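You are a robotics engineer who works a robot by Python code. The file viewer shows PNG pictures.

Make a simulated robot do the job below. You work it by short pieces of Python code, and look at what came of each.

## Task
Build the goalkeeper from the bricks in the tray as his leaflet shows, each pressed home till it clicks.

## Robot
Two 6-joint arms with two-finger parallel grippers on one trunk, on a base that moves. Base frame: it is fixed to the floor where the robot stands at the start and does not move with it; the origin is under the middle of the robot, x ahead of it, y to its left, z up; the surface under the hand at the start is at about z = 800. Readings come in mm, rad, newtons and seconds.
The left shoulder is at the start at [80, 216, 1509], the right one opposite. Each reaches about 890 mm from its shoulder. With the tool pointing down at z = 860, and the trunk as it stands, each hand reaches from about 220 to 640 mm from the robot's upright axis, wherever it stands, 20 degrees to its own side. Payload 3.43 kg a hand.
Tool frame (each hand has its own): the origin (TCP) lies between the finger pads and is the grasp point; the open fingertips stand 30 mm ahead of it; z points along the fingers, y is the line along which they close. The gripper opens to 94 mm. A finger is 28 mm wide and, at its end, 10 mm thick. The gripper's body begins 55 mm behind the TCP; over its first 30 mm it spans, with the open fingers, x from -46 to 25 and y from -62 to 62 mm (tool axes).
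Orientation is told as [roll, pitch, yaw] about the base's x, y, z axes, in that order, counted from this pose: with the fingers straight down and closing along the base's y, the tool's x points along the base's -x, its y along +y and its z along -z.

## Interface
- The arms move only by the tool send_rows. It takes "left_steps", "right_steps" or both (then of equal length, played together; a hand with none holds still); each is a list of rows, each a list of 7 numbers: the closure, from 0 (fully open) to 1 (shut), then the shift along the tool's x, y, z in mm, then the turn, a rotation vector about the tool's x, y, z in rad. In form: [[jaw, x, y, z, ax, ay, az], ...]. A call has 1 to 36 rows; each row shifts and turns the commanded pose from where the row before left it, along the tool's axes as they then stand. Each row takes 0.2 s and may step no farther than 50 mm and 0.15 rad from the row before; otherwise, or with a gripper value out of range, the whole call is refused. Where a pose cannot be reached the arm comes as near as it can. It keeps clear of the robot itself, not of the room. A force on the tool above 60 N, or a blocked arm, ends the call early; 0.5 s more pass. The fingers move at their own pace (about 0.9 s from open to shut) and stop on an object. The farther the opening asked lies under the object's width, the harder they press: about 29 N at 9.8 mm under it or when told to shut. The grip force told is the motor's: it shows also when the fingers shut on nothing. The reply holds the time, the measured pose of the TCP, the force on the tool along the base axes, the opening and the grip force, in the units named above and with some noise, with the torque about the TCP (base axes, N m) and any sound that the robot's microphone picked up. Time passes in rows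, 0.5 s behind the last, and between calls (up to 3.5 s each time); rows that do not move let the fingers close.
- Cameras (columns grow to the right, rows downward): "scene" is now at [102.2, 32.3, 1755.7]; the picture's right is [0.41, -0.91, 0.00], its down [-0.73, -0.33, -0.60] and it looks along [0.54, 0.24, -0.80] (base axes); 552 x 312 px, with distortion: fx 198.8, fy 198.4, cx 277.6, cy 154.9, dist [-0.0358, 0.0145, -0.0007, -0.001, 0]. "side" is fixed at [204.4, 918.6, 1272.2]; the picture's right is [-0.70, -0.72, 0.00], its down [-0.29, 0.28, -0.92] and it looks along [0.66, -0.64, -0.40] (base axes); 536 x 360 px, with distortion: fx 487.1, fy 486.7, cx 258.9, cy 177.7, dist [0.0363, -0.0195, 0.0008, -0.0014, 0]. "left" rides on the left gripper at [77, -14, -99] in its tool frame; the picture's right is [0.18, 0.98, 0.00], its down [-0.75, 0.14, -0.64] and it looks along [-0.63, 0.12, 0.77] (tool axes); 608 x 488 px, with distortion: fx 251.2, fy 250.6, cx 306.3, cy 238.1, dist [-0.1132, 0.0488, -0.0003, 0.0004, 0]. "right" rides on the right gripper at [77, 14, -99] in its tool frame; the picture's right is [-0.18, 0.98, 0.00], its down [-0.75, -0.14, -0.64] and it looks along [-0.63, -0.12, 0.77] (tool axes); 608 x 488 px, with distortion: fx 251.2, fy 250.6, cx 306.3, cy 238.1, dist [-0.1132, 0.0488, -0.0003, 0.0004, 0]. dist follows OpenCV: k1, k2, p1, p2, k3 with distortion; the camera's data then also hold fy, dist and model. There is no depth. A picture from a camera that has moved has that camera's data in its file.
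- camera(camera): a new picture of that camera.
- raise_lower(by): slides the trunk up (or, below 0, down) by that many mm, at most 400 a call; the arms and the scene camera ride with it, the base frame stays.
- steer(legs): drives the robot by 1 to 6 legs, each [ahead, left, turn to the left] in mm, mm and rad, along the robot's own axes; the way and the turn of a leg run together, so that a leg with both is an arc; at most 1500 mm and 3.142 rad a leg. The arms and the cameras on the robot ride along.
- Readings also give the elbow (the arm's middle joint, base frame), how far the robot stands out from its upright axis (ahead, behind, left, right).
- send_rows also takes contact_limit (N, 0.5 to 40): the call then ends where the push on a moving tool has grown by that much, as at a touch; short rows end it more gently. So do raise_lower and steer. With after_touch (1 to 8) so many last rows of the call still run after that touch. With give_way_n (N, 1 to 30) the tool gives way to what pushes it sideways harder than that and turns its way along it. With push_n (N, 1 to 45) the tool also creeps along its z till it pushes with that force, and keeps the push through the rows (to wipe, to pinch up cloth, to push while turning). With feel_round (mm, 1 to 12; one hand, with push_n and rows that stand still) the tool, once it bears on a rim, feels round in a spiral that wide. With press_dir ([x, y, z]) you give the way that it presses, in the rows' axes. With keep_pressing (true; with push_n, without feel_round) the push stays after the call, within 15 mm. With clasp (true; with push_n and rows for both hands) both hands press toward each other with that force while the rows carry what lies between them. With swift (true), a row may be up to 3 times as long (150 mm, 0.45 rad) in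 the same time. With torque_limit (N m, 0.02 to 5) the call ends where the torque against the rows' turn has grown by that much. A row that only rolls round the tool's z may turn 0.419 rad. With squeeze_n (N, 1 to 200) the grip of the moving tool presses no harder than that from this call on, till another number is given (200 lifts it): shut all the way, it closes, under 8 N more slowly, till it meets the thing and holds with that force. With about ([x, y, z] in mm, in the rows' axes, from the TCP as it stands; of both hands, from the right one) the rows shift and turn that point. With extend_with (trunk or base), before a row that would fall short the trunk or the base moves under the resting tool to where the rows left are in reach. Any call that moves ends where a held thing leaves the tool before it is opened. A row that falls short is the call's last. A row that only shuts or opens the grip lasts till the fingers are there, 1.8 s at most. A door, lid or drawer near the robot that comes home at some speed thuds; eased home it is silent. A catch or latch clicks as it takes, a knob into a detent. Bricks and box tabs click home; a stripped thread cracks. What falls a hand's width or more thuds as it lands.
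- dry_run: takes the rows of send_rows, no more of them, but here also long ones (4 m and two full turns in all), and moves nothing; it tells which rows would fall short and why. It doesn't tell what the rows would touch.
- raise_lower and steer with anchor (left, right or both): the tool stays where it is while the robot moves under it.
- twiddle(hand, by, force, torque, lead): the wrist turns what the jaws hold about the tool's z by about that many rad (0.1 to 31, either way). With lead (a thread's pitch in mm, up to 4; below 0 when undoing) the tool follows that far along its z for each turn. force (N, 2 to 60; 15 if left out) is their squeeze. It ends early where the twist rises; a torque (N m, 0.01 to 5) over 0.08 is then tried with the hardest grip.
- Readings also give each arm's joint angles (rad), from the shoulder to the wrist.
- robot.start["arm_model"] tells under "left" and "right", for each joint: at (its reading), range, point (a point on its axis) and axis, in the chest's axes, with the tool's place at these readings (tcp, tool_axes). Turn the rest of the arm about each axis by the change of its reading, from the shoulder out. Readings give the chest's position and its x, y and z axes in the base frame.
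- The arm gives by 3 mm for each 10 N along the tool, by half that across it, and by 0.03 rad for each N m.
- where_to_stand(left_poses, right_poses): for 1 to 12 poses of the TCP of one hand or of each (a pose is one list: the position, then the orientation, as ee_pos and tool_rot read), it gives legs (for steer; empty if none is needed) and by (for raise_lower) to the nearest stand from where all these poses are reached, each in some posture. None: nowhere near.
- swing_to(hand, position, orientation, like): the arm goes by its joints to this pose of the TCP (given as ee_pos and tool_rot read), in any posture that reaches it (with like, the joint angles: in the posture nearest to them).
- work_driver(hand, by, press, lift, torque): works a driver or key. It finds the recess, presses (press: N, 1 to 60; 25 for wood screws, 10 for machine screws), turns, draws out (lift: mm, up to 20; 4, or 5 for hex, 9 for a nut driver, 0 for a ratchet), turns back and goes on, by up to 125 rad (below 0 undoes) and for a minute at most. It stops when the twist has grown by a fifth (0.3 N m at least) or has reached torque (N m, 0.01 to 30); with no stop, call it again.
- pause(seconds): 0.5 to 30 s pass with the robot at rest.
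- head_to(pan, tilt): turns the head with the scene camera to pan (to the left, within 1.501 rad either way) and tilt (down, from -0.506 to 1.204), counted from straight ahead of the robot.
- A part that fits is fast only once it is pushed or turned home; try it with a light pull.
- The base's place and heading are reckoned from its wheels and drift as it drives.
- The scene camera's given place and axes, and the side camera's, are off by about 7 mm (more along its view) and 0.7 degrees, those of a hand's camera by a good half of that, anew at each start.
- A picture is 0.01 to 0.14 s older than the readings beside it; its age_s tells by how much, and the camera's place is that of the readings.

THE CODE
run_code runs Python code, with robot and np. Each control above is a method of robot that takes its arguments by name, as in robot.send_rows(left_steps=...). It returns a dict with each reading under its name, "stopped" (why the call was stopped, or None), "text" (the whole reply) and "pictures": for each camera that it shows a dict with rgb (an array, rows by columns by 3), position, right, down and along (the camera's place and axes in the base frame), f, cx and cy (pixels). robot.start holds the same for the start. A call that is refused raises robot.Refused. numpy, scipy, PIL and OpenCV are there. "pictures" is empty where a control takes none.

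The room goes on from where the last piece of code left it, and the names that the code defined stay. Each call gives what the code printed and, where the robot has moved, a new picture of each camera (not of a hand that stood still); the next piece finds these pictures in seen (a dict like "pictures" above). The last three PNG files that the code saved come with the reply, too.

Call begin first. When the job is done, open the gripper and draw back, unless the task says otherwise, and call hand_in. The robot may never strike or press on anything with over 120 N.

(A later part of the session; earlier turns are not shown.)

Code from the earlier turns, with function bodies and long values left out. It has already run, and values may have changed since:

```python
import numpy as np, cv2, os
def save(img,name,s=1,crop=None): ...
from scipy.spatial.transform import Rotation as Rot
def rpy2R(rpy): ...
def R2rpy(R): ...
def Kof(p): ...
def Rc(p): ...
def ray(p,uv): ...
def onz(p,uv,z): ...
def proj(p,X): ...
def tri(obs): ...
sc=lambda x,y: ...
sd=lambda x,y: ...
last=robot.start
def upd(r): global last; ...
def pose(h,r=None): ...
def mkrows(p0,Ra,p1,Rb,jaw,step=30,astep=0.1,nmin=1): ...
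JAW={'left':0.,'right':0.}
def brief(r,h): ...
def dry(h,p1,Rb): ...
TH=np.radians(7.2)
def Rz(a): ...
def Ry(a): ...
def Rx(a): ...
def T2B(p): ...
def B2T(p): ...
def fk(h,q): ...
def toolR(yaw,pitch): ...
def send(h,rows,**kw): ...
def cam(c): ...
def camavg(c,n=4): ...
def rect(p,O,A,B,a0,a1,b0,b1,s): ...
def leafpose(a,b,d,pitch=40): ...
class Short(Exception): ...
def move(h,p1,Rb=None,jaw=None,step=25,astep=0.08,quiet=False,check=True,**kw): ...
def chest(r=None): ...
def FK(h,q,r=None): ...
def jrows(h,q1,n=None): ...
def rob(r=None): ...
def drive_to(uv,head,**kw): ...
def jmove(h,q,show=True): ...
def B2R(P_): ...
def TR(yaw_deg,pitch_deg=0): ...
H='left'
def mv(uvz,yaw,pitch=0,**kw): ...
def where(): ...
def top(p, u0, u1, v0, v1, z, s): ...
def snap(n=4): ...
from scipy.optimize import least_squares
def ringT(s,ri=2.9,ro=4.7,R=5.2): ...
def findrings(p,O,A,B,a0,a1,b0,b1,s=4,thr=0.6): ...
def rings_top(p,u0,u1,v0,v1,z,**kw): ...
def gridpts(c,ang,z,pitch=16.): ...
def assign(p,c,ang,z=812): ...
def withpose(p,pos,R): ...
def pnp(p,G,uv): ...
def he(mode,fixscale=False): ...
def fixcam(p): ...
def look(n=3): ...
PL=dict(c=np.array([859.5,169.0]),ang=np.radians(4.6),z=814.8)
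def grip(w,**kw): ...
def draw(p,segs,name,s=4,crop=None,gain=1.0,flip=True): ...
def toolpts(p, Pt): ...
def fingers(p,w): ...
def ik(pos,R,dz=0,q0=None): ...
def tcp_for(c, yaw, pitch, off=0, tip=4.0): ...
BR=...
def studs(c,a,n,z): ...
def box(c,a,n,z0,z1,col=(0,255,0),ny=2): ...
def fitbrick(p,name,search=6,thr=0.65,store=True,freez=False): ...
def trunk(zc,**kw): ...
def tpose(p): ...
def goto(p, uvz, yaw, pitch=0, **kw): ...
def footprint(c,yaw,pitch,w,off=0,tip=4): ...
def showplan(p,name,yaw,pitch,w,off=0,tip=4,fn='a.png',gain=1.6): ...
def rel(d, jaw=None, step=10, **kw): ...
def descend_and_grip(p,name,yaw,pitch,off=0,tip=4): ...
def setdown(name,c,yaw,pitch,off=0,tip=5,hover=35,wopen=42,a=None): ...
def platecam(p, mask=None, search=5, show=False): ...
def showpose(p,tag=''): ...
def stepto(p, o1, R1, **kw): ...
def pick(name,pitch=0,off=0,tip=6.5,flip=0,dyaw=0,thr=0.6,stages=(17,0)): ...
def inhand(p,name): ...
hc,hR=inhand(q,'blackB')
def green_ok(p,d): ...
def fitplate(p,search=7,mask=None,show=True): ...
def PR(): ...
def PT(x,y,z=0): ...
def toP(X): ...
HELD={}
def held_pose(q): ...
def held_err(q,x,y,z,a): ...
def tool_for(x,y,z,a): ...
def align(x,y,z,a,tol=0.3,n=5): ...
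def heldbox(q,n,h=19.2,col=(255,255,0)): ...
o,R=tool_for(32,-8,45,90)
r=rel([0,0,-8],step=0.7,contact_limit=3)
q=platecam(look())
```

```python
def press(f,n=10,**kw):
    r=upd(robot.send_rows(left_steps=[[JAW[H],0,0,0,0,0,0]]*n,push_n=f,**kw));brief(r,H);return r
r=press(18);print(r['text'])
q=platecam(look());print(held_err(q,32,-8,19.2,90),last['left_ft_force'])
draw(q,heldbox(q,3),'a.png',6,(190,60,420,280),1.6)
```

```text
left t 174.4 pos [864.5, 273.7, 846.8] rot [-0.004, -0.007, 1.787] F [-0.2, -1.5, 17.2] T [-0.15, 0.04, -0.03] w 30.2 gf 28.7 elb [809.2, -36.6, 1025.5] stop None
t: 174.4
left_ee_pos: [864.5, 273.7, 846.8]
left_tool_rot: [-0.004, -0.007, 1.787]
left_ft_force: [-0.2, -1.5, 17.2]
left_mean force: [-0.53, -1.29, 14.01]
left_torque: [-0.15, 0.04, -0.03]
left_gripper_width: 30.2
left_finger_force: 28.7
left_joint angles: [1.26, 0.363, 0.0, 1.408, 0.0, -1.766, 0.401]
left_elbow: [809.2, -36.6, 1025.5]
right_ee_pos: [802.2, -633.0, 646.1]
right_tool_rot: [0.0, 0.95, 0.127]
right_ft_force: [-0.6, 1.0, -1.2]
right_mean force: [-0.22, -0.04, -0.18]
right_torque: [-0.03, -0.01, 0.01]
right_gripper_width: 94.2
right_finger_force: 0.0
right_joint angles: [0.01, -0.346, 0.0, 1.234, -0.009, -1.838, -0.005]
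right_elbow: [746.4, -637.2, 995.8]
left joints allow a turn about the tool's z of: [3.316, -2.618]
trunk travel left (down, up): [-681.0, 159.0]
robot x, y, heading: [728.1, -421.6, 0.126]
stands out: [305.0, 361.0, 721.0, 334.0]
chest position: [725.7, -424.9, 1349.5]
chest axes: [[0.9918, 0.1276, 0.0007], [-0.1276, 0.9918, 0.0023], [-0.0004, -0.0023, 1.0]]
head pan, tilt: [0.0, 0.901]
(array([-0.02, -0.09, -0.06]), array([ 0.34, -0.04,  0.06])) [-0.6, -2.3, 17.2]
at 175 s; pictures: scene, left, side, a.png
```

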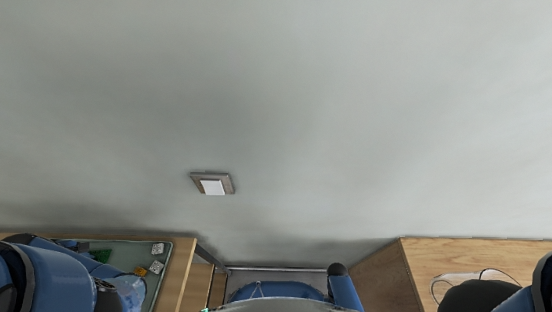

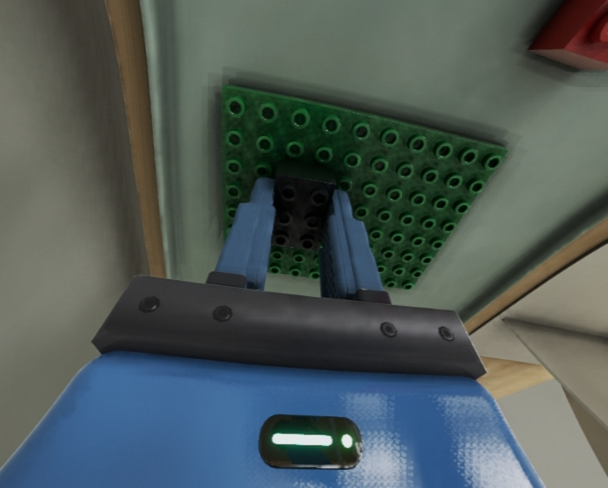

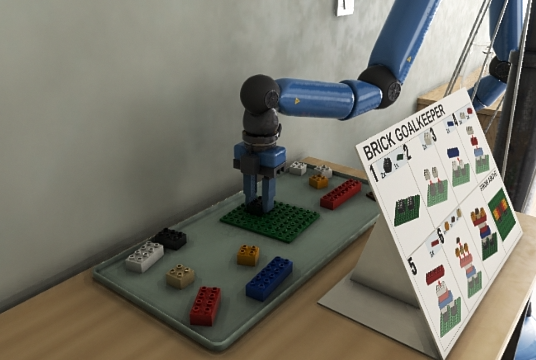

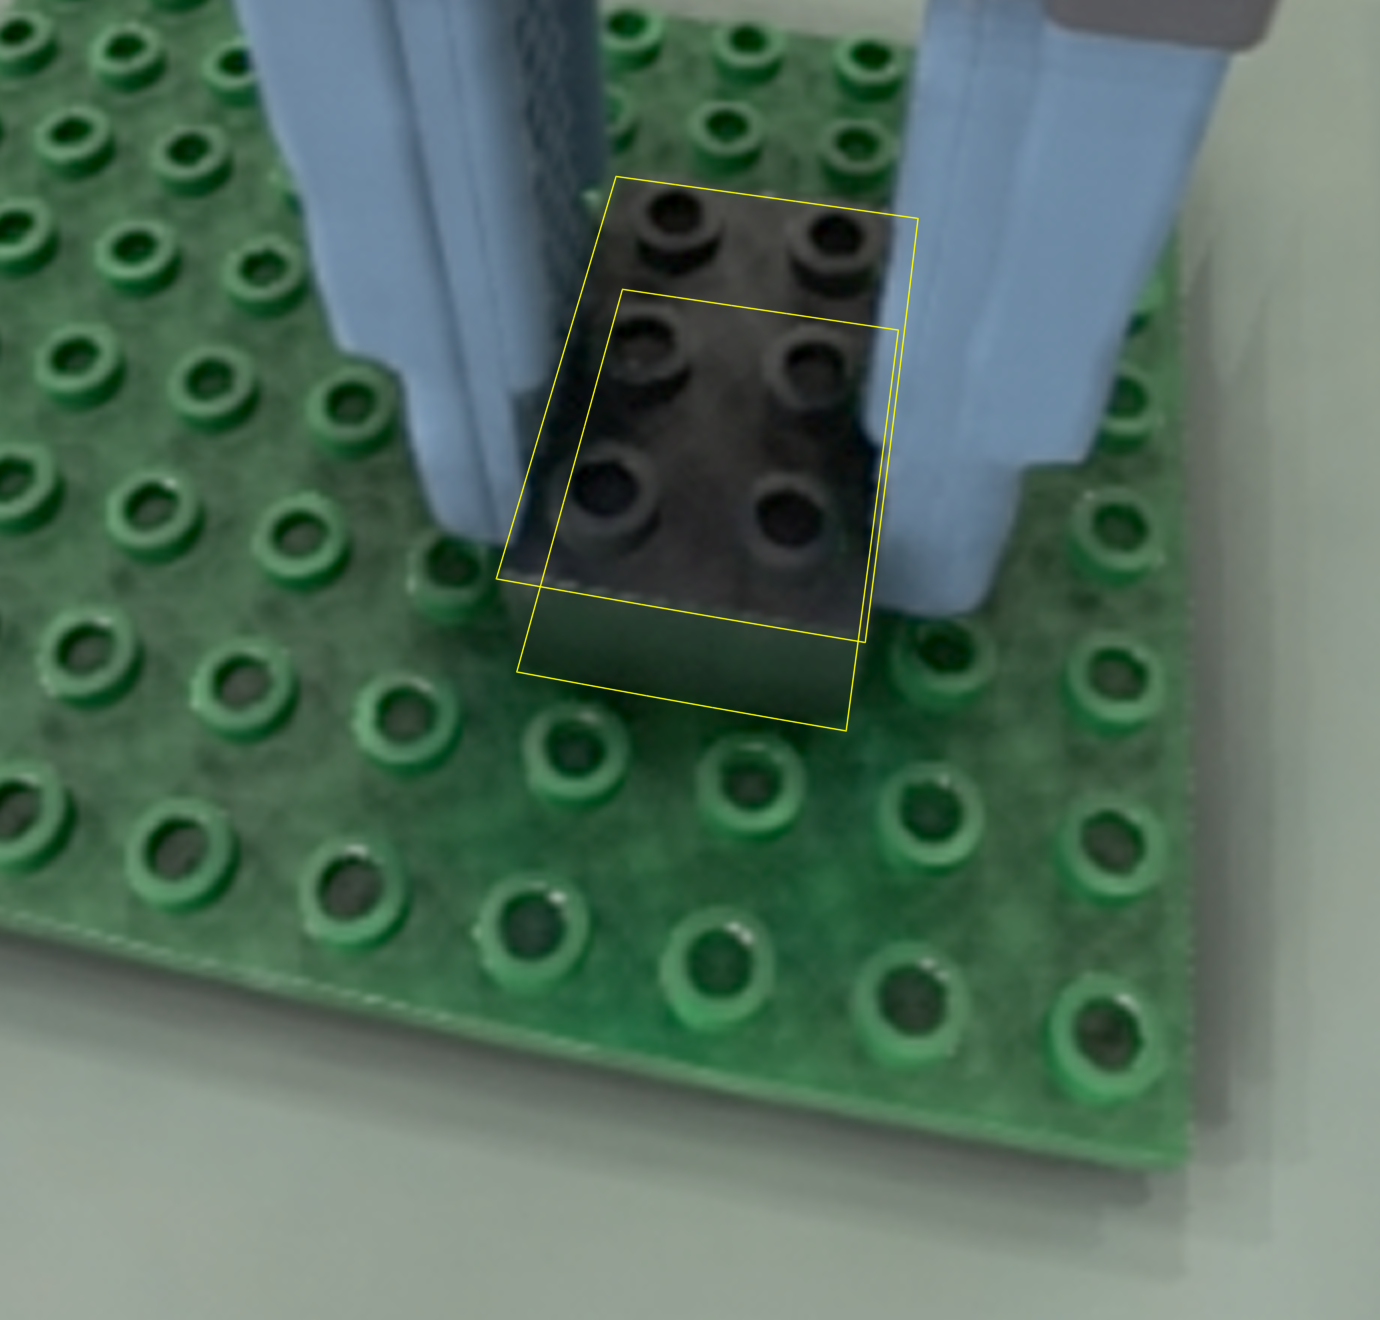

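```python
KNOWN=set(l.split(':')[0] for l in r['text'].split('\n'))
def news(r):
    for l in r['text'].split('\n'):
        if l.split(':')[0] not in KNOWN: print('   NEW>>',l)
r=press(28);news(r)
q=platecam(look());news(last);print(held_err(q,32,-8,19.2,90),last['left_ft_force'])
draw(q,heldbox(q,3),'a.png',6,(190,60,420,280),1.6)
```

```text
left t 177.1 pos [867.0, 276.2, 845.9] rot [-0.005, -0.015, 1.789] F [-1.4, -1.2, 28.1] T [-0.09, 0.07, -0.05] w 30.2 gf 28.5 elb [809.0, -40.1, 1025.7] stop None
   >> heard: click
   NEW>> heard: click
(array([-0.02, -0.07, -0.66]), array([ 0.84, -0.2 ,  0.02])) [-1.3, -1.4, 26.5]
at 178 s; pictures: scene, side, a.png
```

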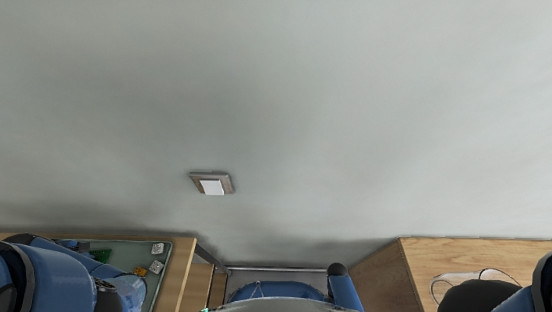

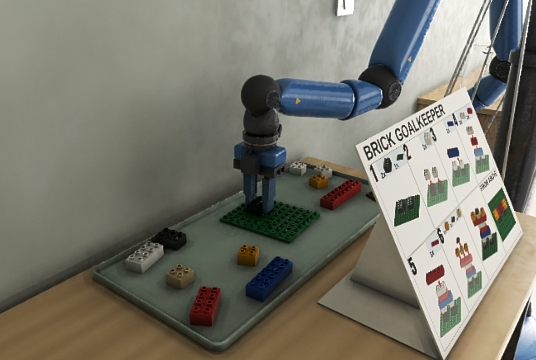

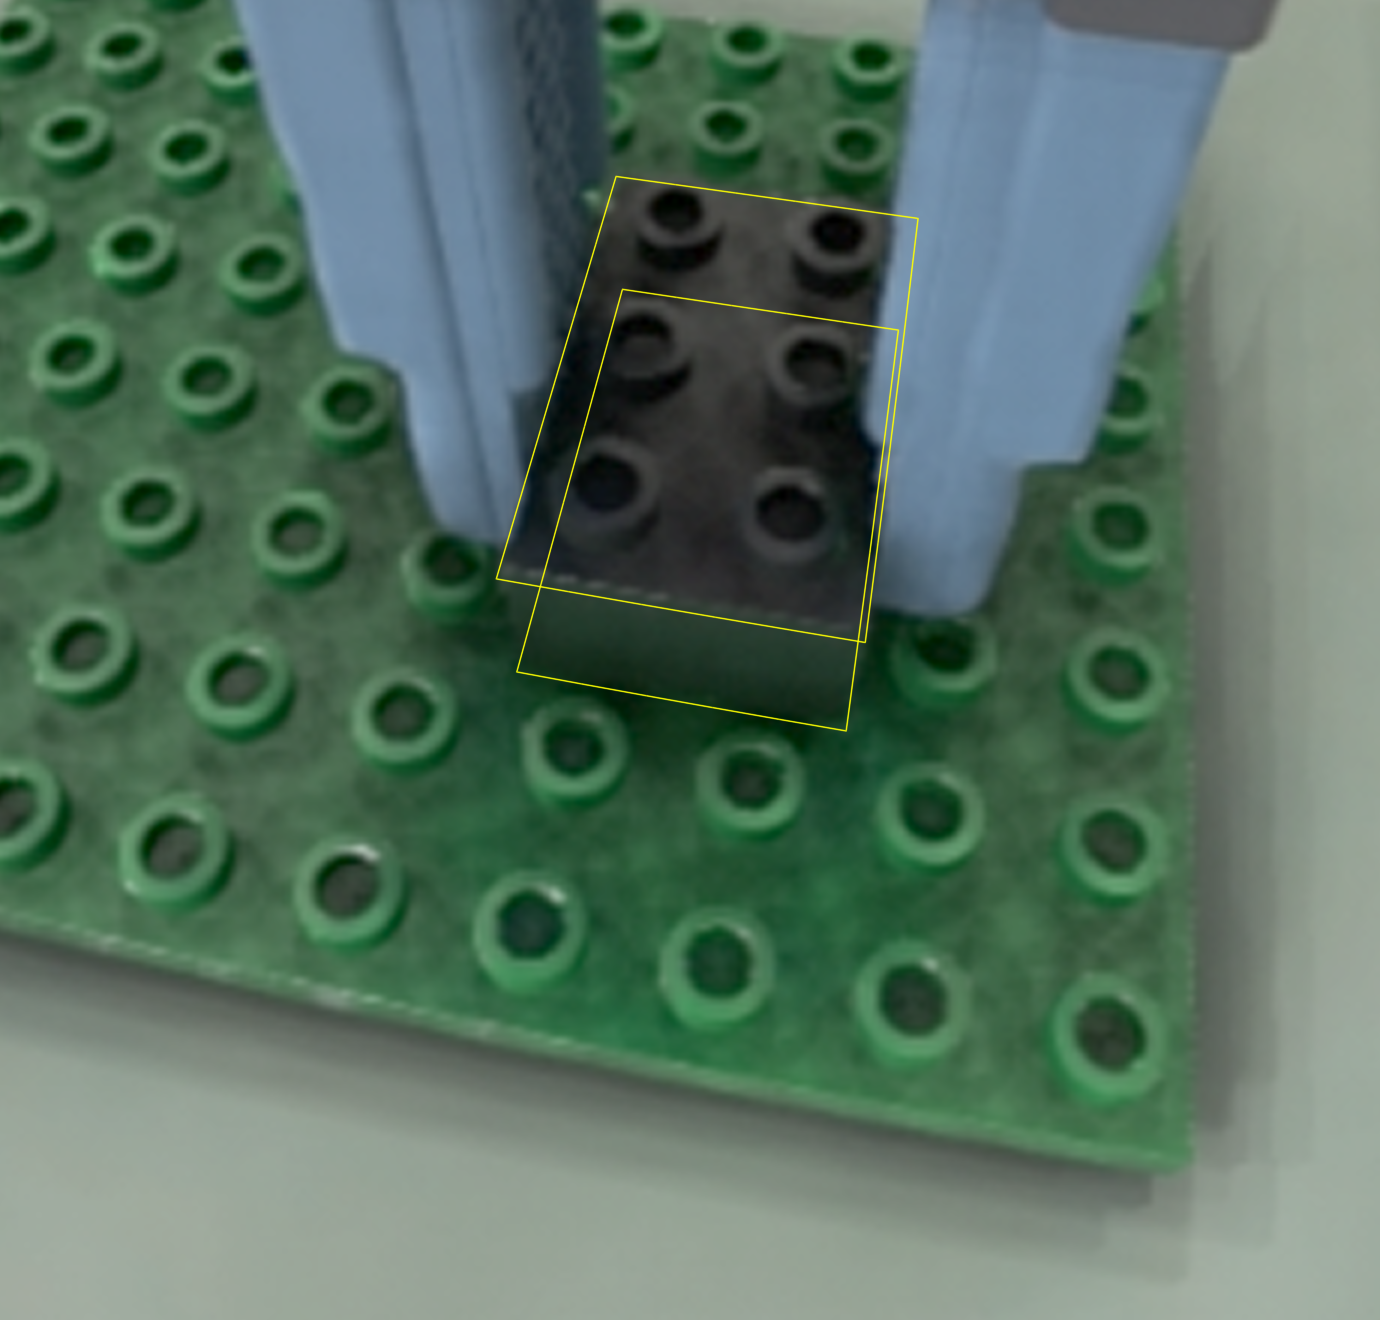

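```python
def release(w=42,up=35):
    for i in range(4):
        f=last.get('left_mean force',last['left_ft_force'])[2]
        f=last['left_ft_force'][2]
        if f<4: break
        rel([0,0,(f-2)*0.26],step=2.5);upd(robot.pause(seconds=0.5));news(last)
    print('F before opening',last['left_ft_force'])
    r=grip(w);news(r)
    r=rel([0,0,up],step=8);brief(r,H)
def checkseat(q,name,x,y,lev,a,thr=0.6):
    b=BR[name];c=B2T(PT(x,y,lev));b['c']=c[:2];b['z']=c[2];b['a']=a+np.degrees(PL['ang'])
    s=fitbrick(q,name,search=2,thr=thr,store=False)
    if s is not None:
        print('   seat error',toP(T2B([s[0],s[1],s[3]]))-[x,y,lev],'ang',round(s[2]-b['a'],2))
    return box(b['c'],b['a'],b['n'],b['z']-4.6-(6.4 if name=='brown' else 19.2),b['z']-4.6)
release()
p=look();fitplate(p);q=platecam(p)
draw(q,checkseat(q,'blackB',32,-8,19.2,90),'a.png',6,(190,40,420,260),1.6)
```

```text
F before opening [-1.4, 0.4, 3.1]
left t 184.5 pos [866.0, 274.2, 878.5] rot [-0.003, -0.005, 1.789] F [-0.1, -0.4, -0.2] T [0.06, -0.01, 0.0] w 42.6 gf 0.1 elb [808.0, -37.5, 1025.2] stop None
plate n 43 c [861.05 170.44] ang 4.78 z 814.52 rms 0.1
blackB studs 6 / 6 c [892.72 163.78] a 94.7 z 834.0 rms 0.21 ncc 0.8
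   seat error [-0.    0.19  0.  ] ang 0.08
at 185 s; pictures: scene, left, side, a.png
```

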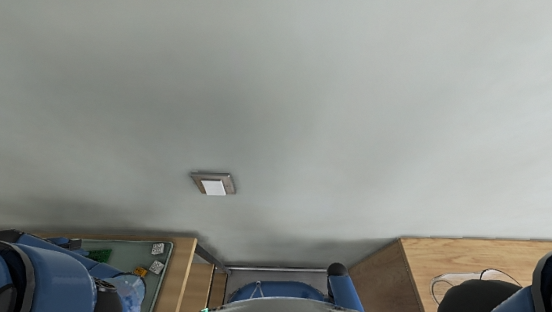

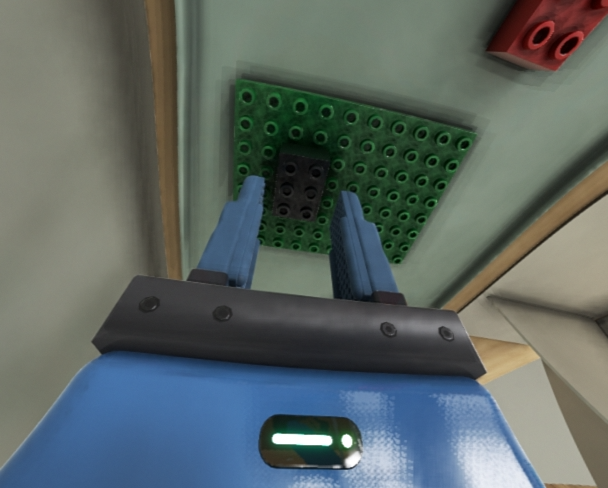

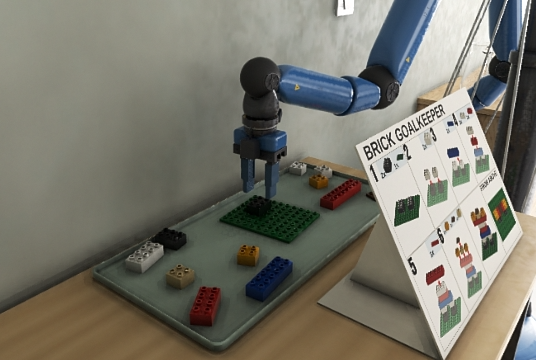

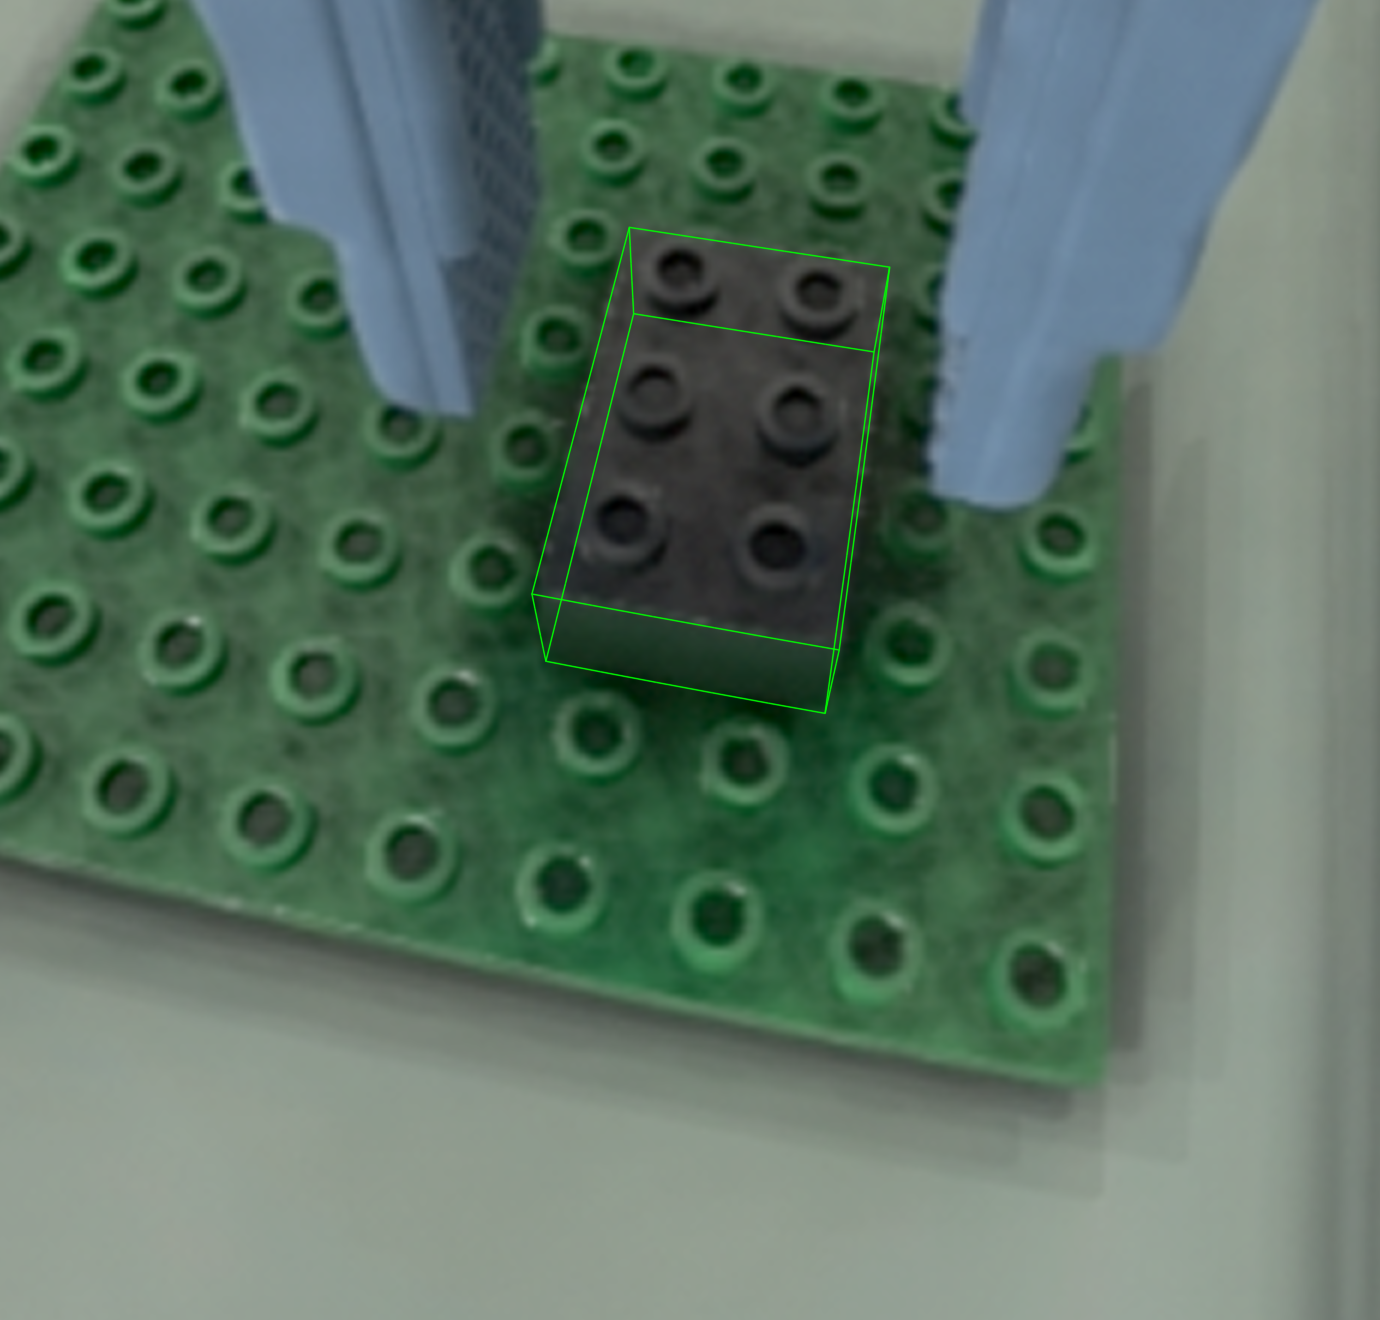

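```python
mv([890,300,900],90,25,quiet=True)
trunk(1215,anchor='left')
grip(46)
t=tcp_for(BR['white4']['c'],91,30,0,5)
mv(t+[-12,0,40],91,30);where()
p=look()
for n in ('white4','blackA','tan'): fitbrick(p,n)
showplan(p,'white4',91,30,46,tip=5)
save(top(p,880,1010,330,500,812,8),'b.png')
```

```text
chest 1215.0 stop None TCP [891.38 299.64 901.8 ] elbow [814.42 -61.46 943.1 ] right z 514.1
left t 191.6 pos [865.8, 522.4, 882.6] rot [-0.001, -0.523, 1.713] F [-0.7, 0.2, -0.6] T [0.03, 0.02, 0.02] w 45.6 gf 0.0 elb [831.2, 107.7, 1024.0] stop None
TCP T [924.45 409.77 882.6 ] rpy T deg [ -0.06 -29.97  90.95] elbow T [ 838.14    2.67 1024.  ] q [1.279, 0.918, 0.0, 0.878, -0.154, -1.297, 0.307] chest z 1215.0
white4 studs 8 / 8 c [937.44 425.21] a 103.7 z 828.0 rms 0.08 ncc 0.9
blackA studs 6 / 6 c [946.61 357.54] a 10.1 z 828.0 rms 0.2 ncc 0.89
tan studs 4 / 4 c [847.54 430.15] a 92.9 z 828.0 rms 0.09 ncc 0.94
at 192 s; pictures: scene, right, left, side, a.png, b.png
```

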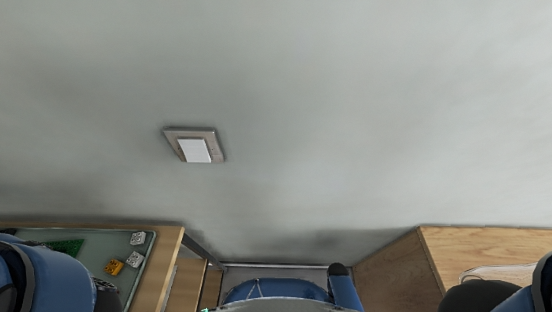

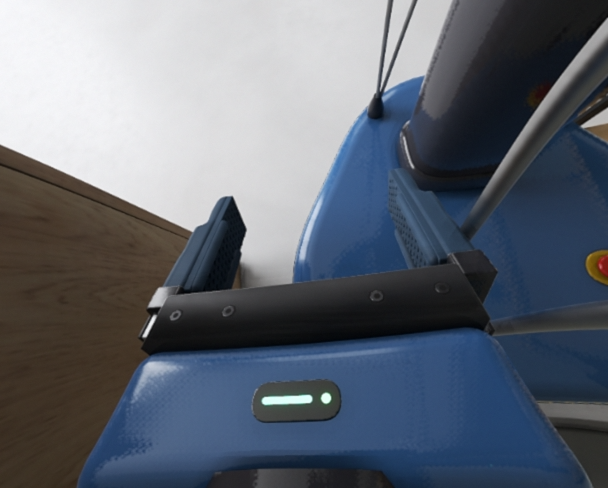

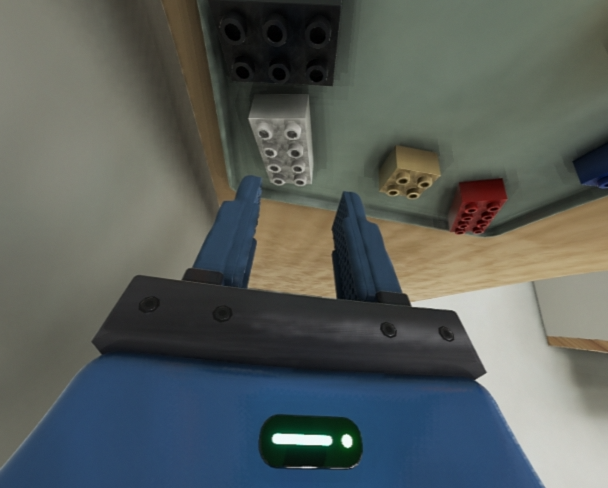

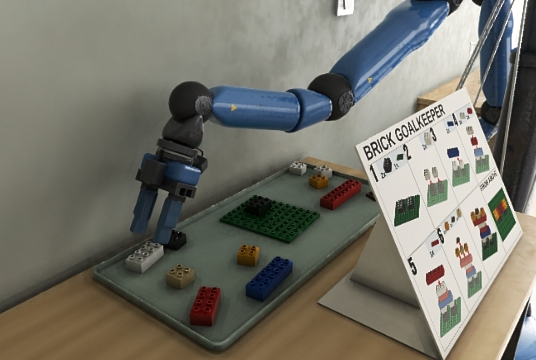

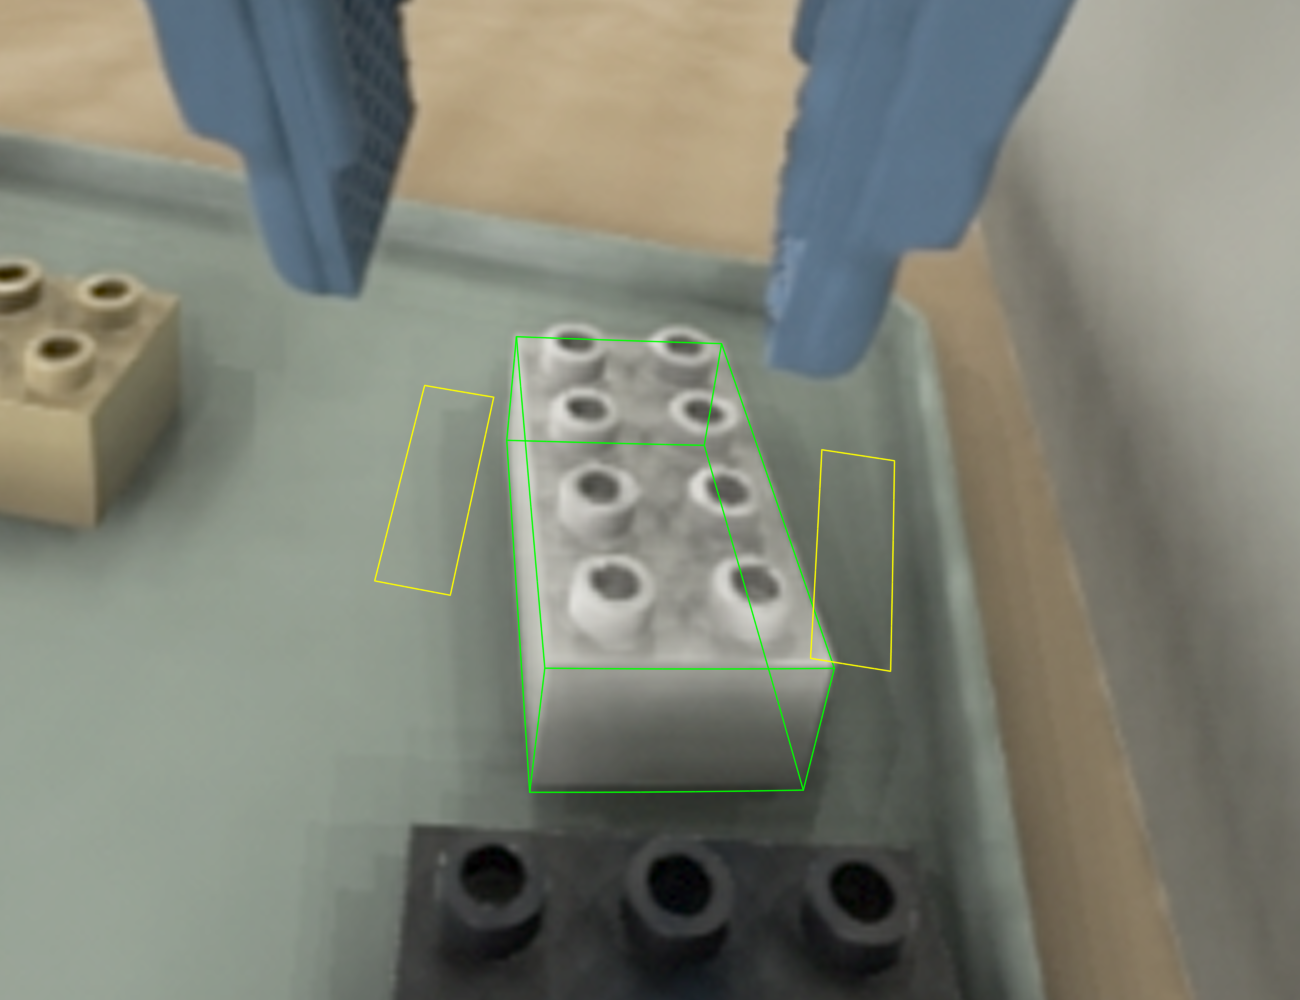

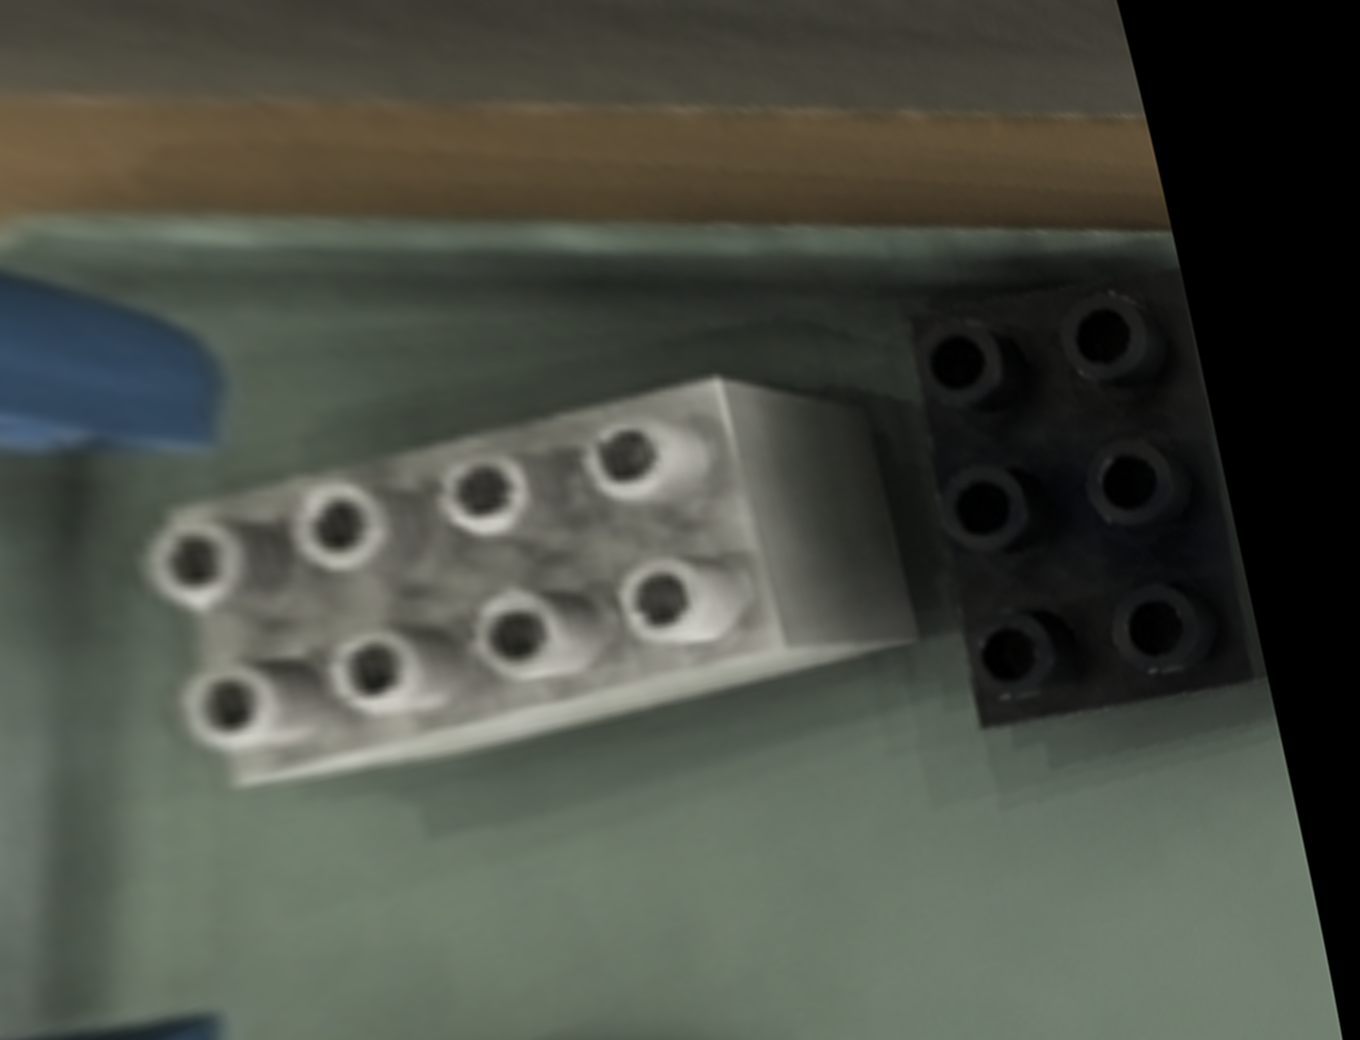

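```python
def pick(name,pitch=0,off=0,tip=6.5,flip=0,dyaw=0,thr=0.6,stages=(17,0),shift=(0,0)):
    sh=np.r_[shift,0]
    for i,hh in enumerate(stages):
        p=look();x=fitbrick(p,name,search=4,thr=thr)
        yaw=BR[name]['a']+flip+dyaw;t=tcp_for(BR[name]['c'],yaw,pitch,off,tip)+sh
        o=B2T(tpose(p)[0]);print('  err',t[:2]-o[:2],'h',round(o[2]-t[2],1))
        r=stepto(p,T2B([t[0],t[1],o[2]]),TR(yaw,pitch),contact_limit=6)
        if r['stopped']: brief(r,H);raise Short(r['stopped'])
        r=rel([0,0,t[2]+hh-o[2]],step=6,contact_limit=6)
        if r['stopped']: brief(r,H);raise Short(r['stopped'])
    p=look();fitbrick(p,name,search=4,thr=thr);o=B2T(tpose(p)[0])
    t=tcp_for(BR[name]['c'],yaw,pitch,off,tip)+sh;print('  final err',t-o)
    if np.linalg.norm(t-o)>0.9: stepto(p,T2B(t),TR(yaw,pitch))
    r=send(H,[[1.0,0,0,0,0,0,0]]);brief(r,H)
    BR[name]['a']-=-dyaw
    p=look(5);fitbrick(p,name,search=4,thr=thr);showpose(p)
    return p
grip(48)
p=pick('white4',pitch=30,tip=5,dyaw=-10.7,stages=(26,12,0),shift=(0.7,0))
r=rel([0,0,45]);brief(r,H)
```

```text
white4 studs 8 / 8 c [937.68 425.92] a 103.7 z 828.0 rms 0.1 ncc 0.9
  err [14.7   0.37] h 41.1
white4 studs 8 / 8 c [937.61 425.34] a 103.7 z 828.0 rms 0.14 ncc 0.88
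  err [ 1.73 -0.8 ] h 24.9
white4 studs 8 / 8 c [937.31 424.95] a 103.8 z 828.0 rms 0.07 ncc 0.86
  err [-0.3  -0.36] h 12.0
white4 studs 8 / 8 c [937.18 426.26] a 103.7 z 828.0 rms 0.13 ncc 0.86
  final err [ 0.08  2.41 -0.26]
left t 202.4 pos [879.7, 527.4, 841.2] rot [0.008, -0.53, 1.741] F [-0.5, 0.0, 0.8] T [-0.02, 0.07, 0.03] w 30.9 gf 29.0 elb [838.0, 110.5, 1033.3] stop None
white4 studs 8 / 8 c [937.97 427.25] a 91.9 z 828.0 rms 0.2 ncc 0.8
 tool [938.44 412.25 841.57] rpy [  0.4  -30.43  92.66] None 0
left t 204.4 pos [879.6, 527.2, 884.8] rot [0.006, -0.53, 1.74] F [-0.2, 0.1, -0.4] T [0.02, 0.02, 0.0] w 30.9 gf 29.3 elb [839.1, 112.9, 1035.3] stop None
at 204 s; pictures: scene, left, side
```

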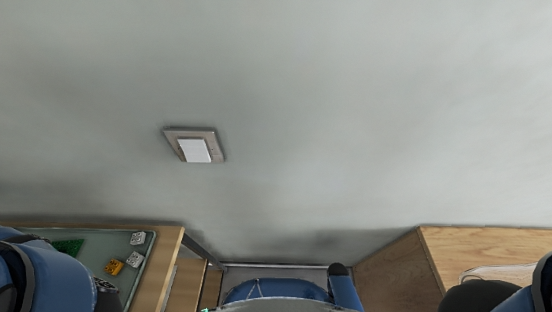

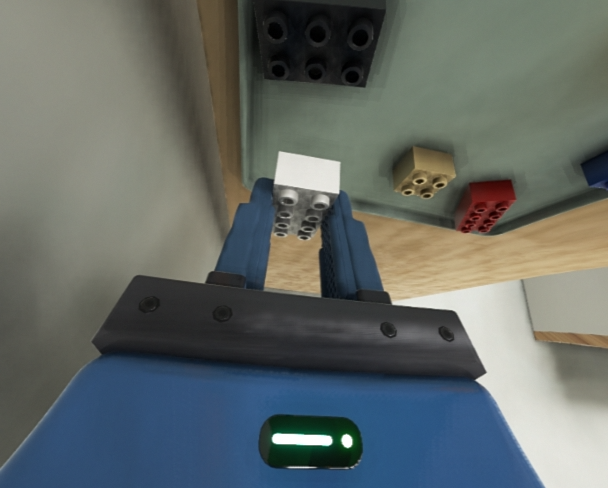

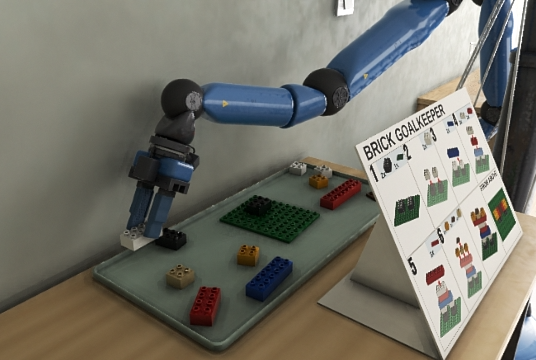

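```python
mv([895,330,900],90,30.4,quiet=True)
trunk(1380,anchor='left')
mv([885,190,900],50,30.4,quiet=True);where()
setdown('white4',(898,55),10,30.4,tip=5)
where()
p=look();fitbrick(p,'white4')
```

```text
chest 1378.6 stop None TCP [895.8  328.21 901.1 ] elbow [ 811.6   -84.59 1092.1 ] right z 677.6
TCP T [885.93 191.07 899.6 ] rpy T deg [ -0.06 -30.48  49.81] elbow T [ 764.96 -198.44 1028.6 ] q [1.395, 0.166, 0.0, 1.672, 0.264, -1.374, -0.517] chest z 1378.7
left t 217.5 pos [869.4, 161.9, 842.6] rot [0.0, -0.533, 0.301] F [-0.3, -0.1, 1.4] T [0.03, 0.03, 0.0] w 30.5 gf 28.6 elb [778.6, -187.3, 1016.5] stop stopped in row 11 (left hand): the force on the tool changed by as much as was asked; the commanded pose now lies on the row's line, as far along as the tool got
expected [883.05  52.36 841.96] at [882.84  51.66 842.6 ]
left t 218.2 pos [869.4, 161.9, 842.2] rot [0.0, -0.533, 0.301] F [0.2, 0.1, -0.3] T [0.01, 0.01, 0.02] w 41.9 gf 0.1 elb [776.7, -185.6, 1014.6] stop None
TCP T [882.6  53.8 876.9] rpy T deg [  0.   -30.54  10.05] elbow T [ 746.63 -282.1  1016.8 ] q [1.47, -0.068, 0.0, 1.873, 0.51, -1.635, -1.216] chest z 1378.7
white4 studs 8 / 8 c [896.38  55.15] a 9.4 z 828.0 rms 0.11 ncc 0.89
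at 220 s; pictures: scene, right, left, side
```

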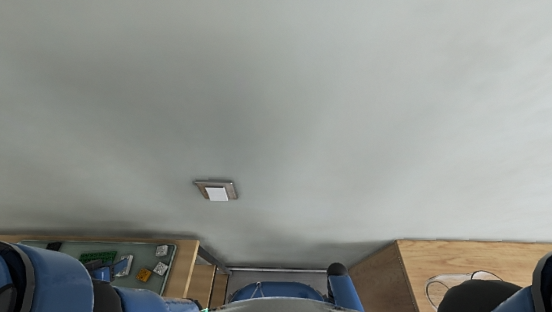

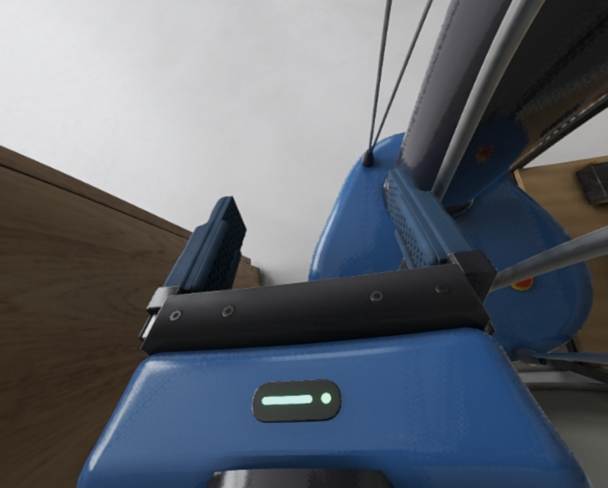

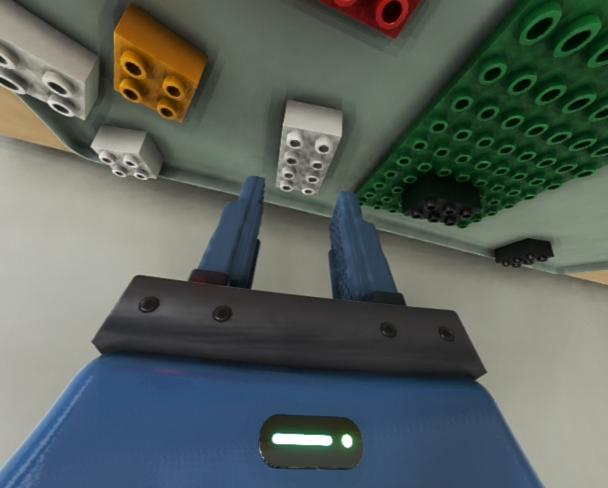

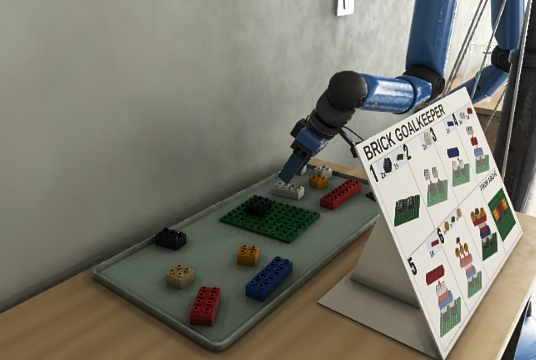

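```python
mv([885,60,900],10,28,quiet=True)
mv([915,300,895],10,20,quiet=True)
trunk(1205,anchor='left')
t=tcp_for(BR['blackA']['c'],10,20,-2,5)
mv(t+[-5,0,36],10,20);where()
p=look();fitbrick(p,'blackA')
showplan(p,'blackA',BR['blackA']['a'],20,42,off=-2,tip=5)
```

```text
chest 1205.9 stop None TCP [915.51 298.31 895.6 ] elbow [795.61  -9.29 981.5 ] right z 505.2
left t 227.4 pos [876.0, 471.8, 877.0] rot [-0.002, -0.349, 0.293] F [-1.0, 0.3, 0.6] T [-0.04, -0.01, -0.01] w 41.9 gf 0.1 elb [794.8, 133.9, 1052.5] stop None
TCP T [928.22 358.29 877.  ] rpy T deg [ -0.11 -20.     9.59] elbow T [ 805.31   33.23 1052.5 ] q [1.395, 1.031, 0.0, 0.709, 0.326, -1.614, -1.192] chest z 1205.9
blackA studs 6 / 6 c [947.64 358.97] a 9.9 z 828.0 rms 0.14 ncc 0.87
at 228 s; pictures: scene, right, left, side, a.png
```

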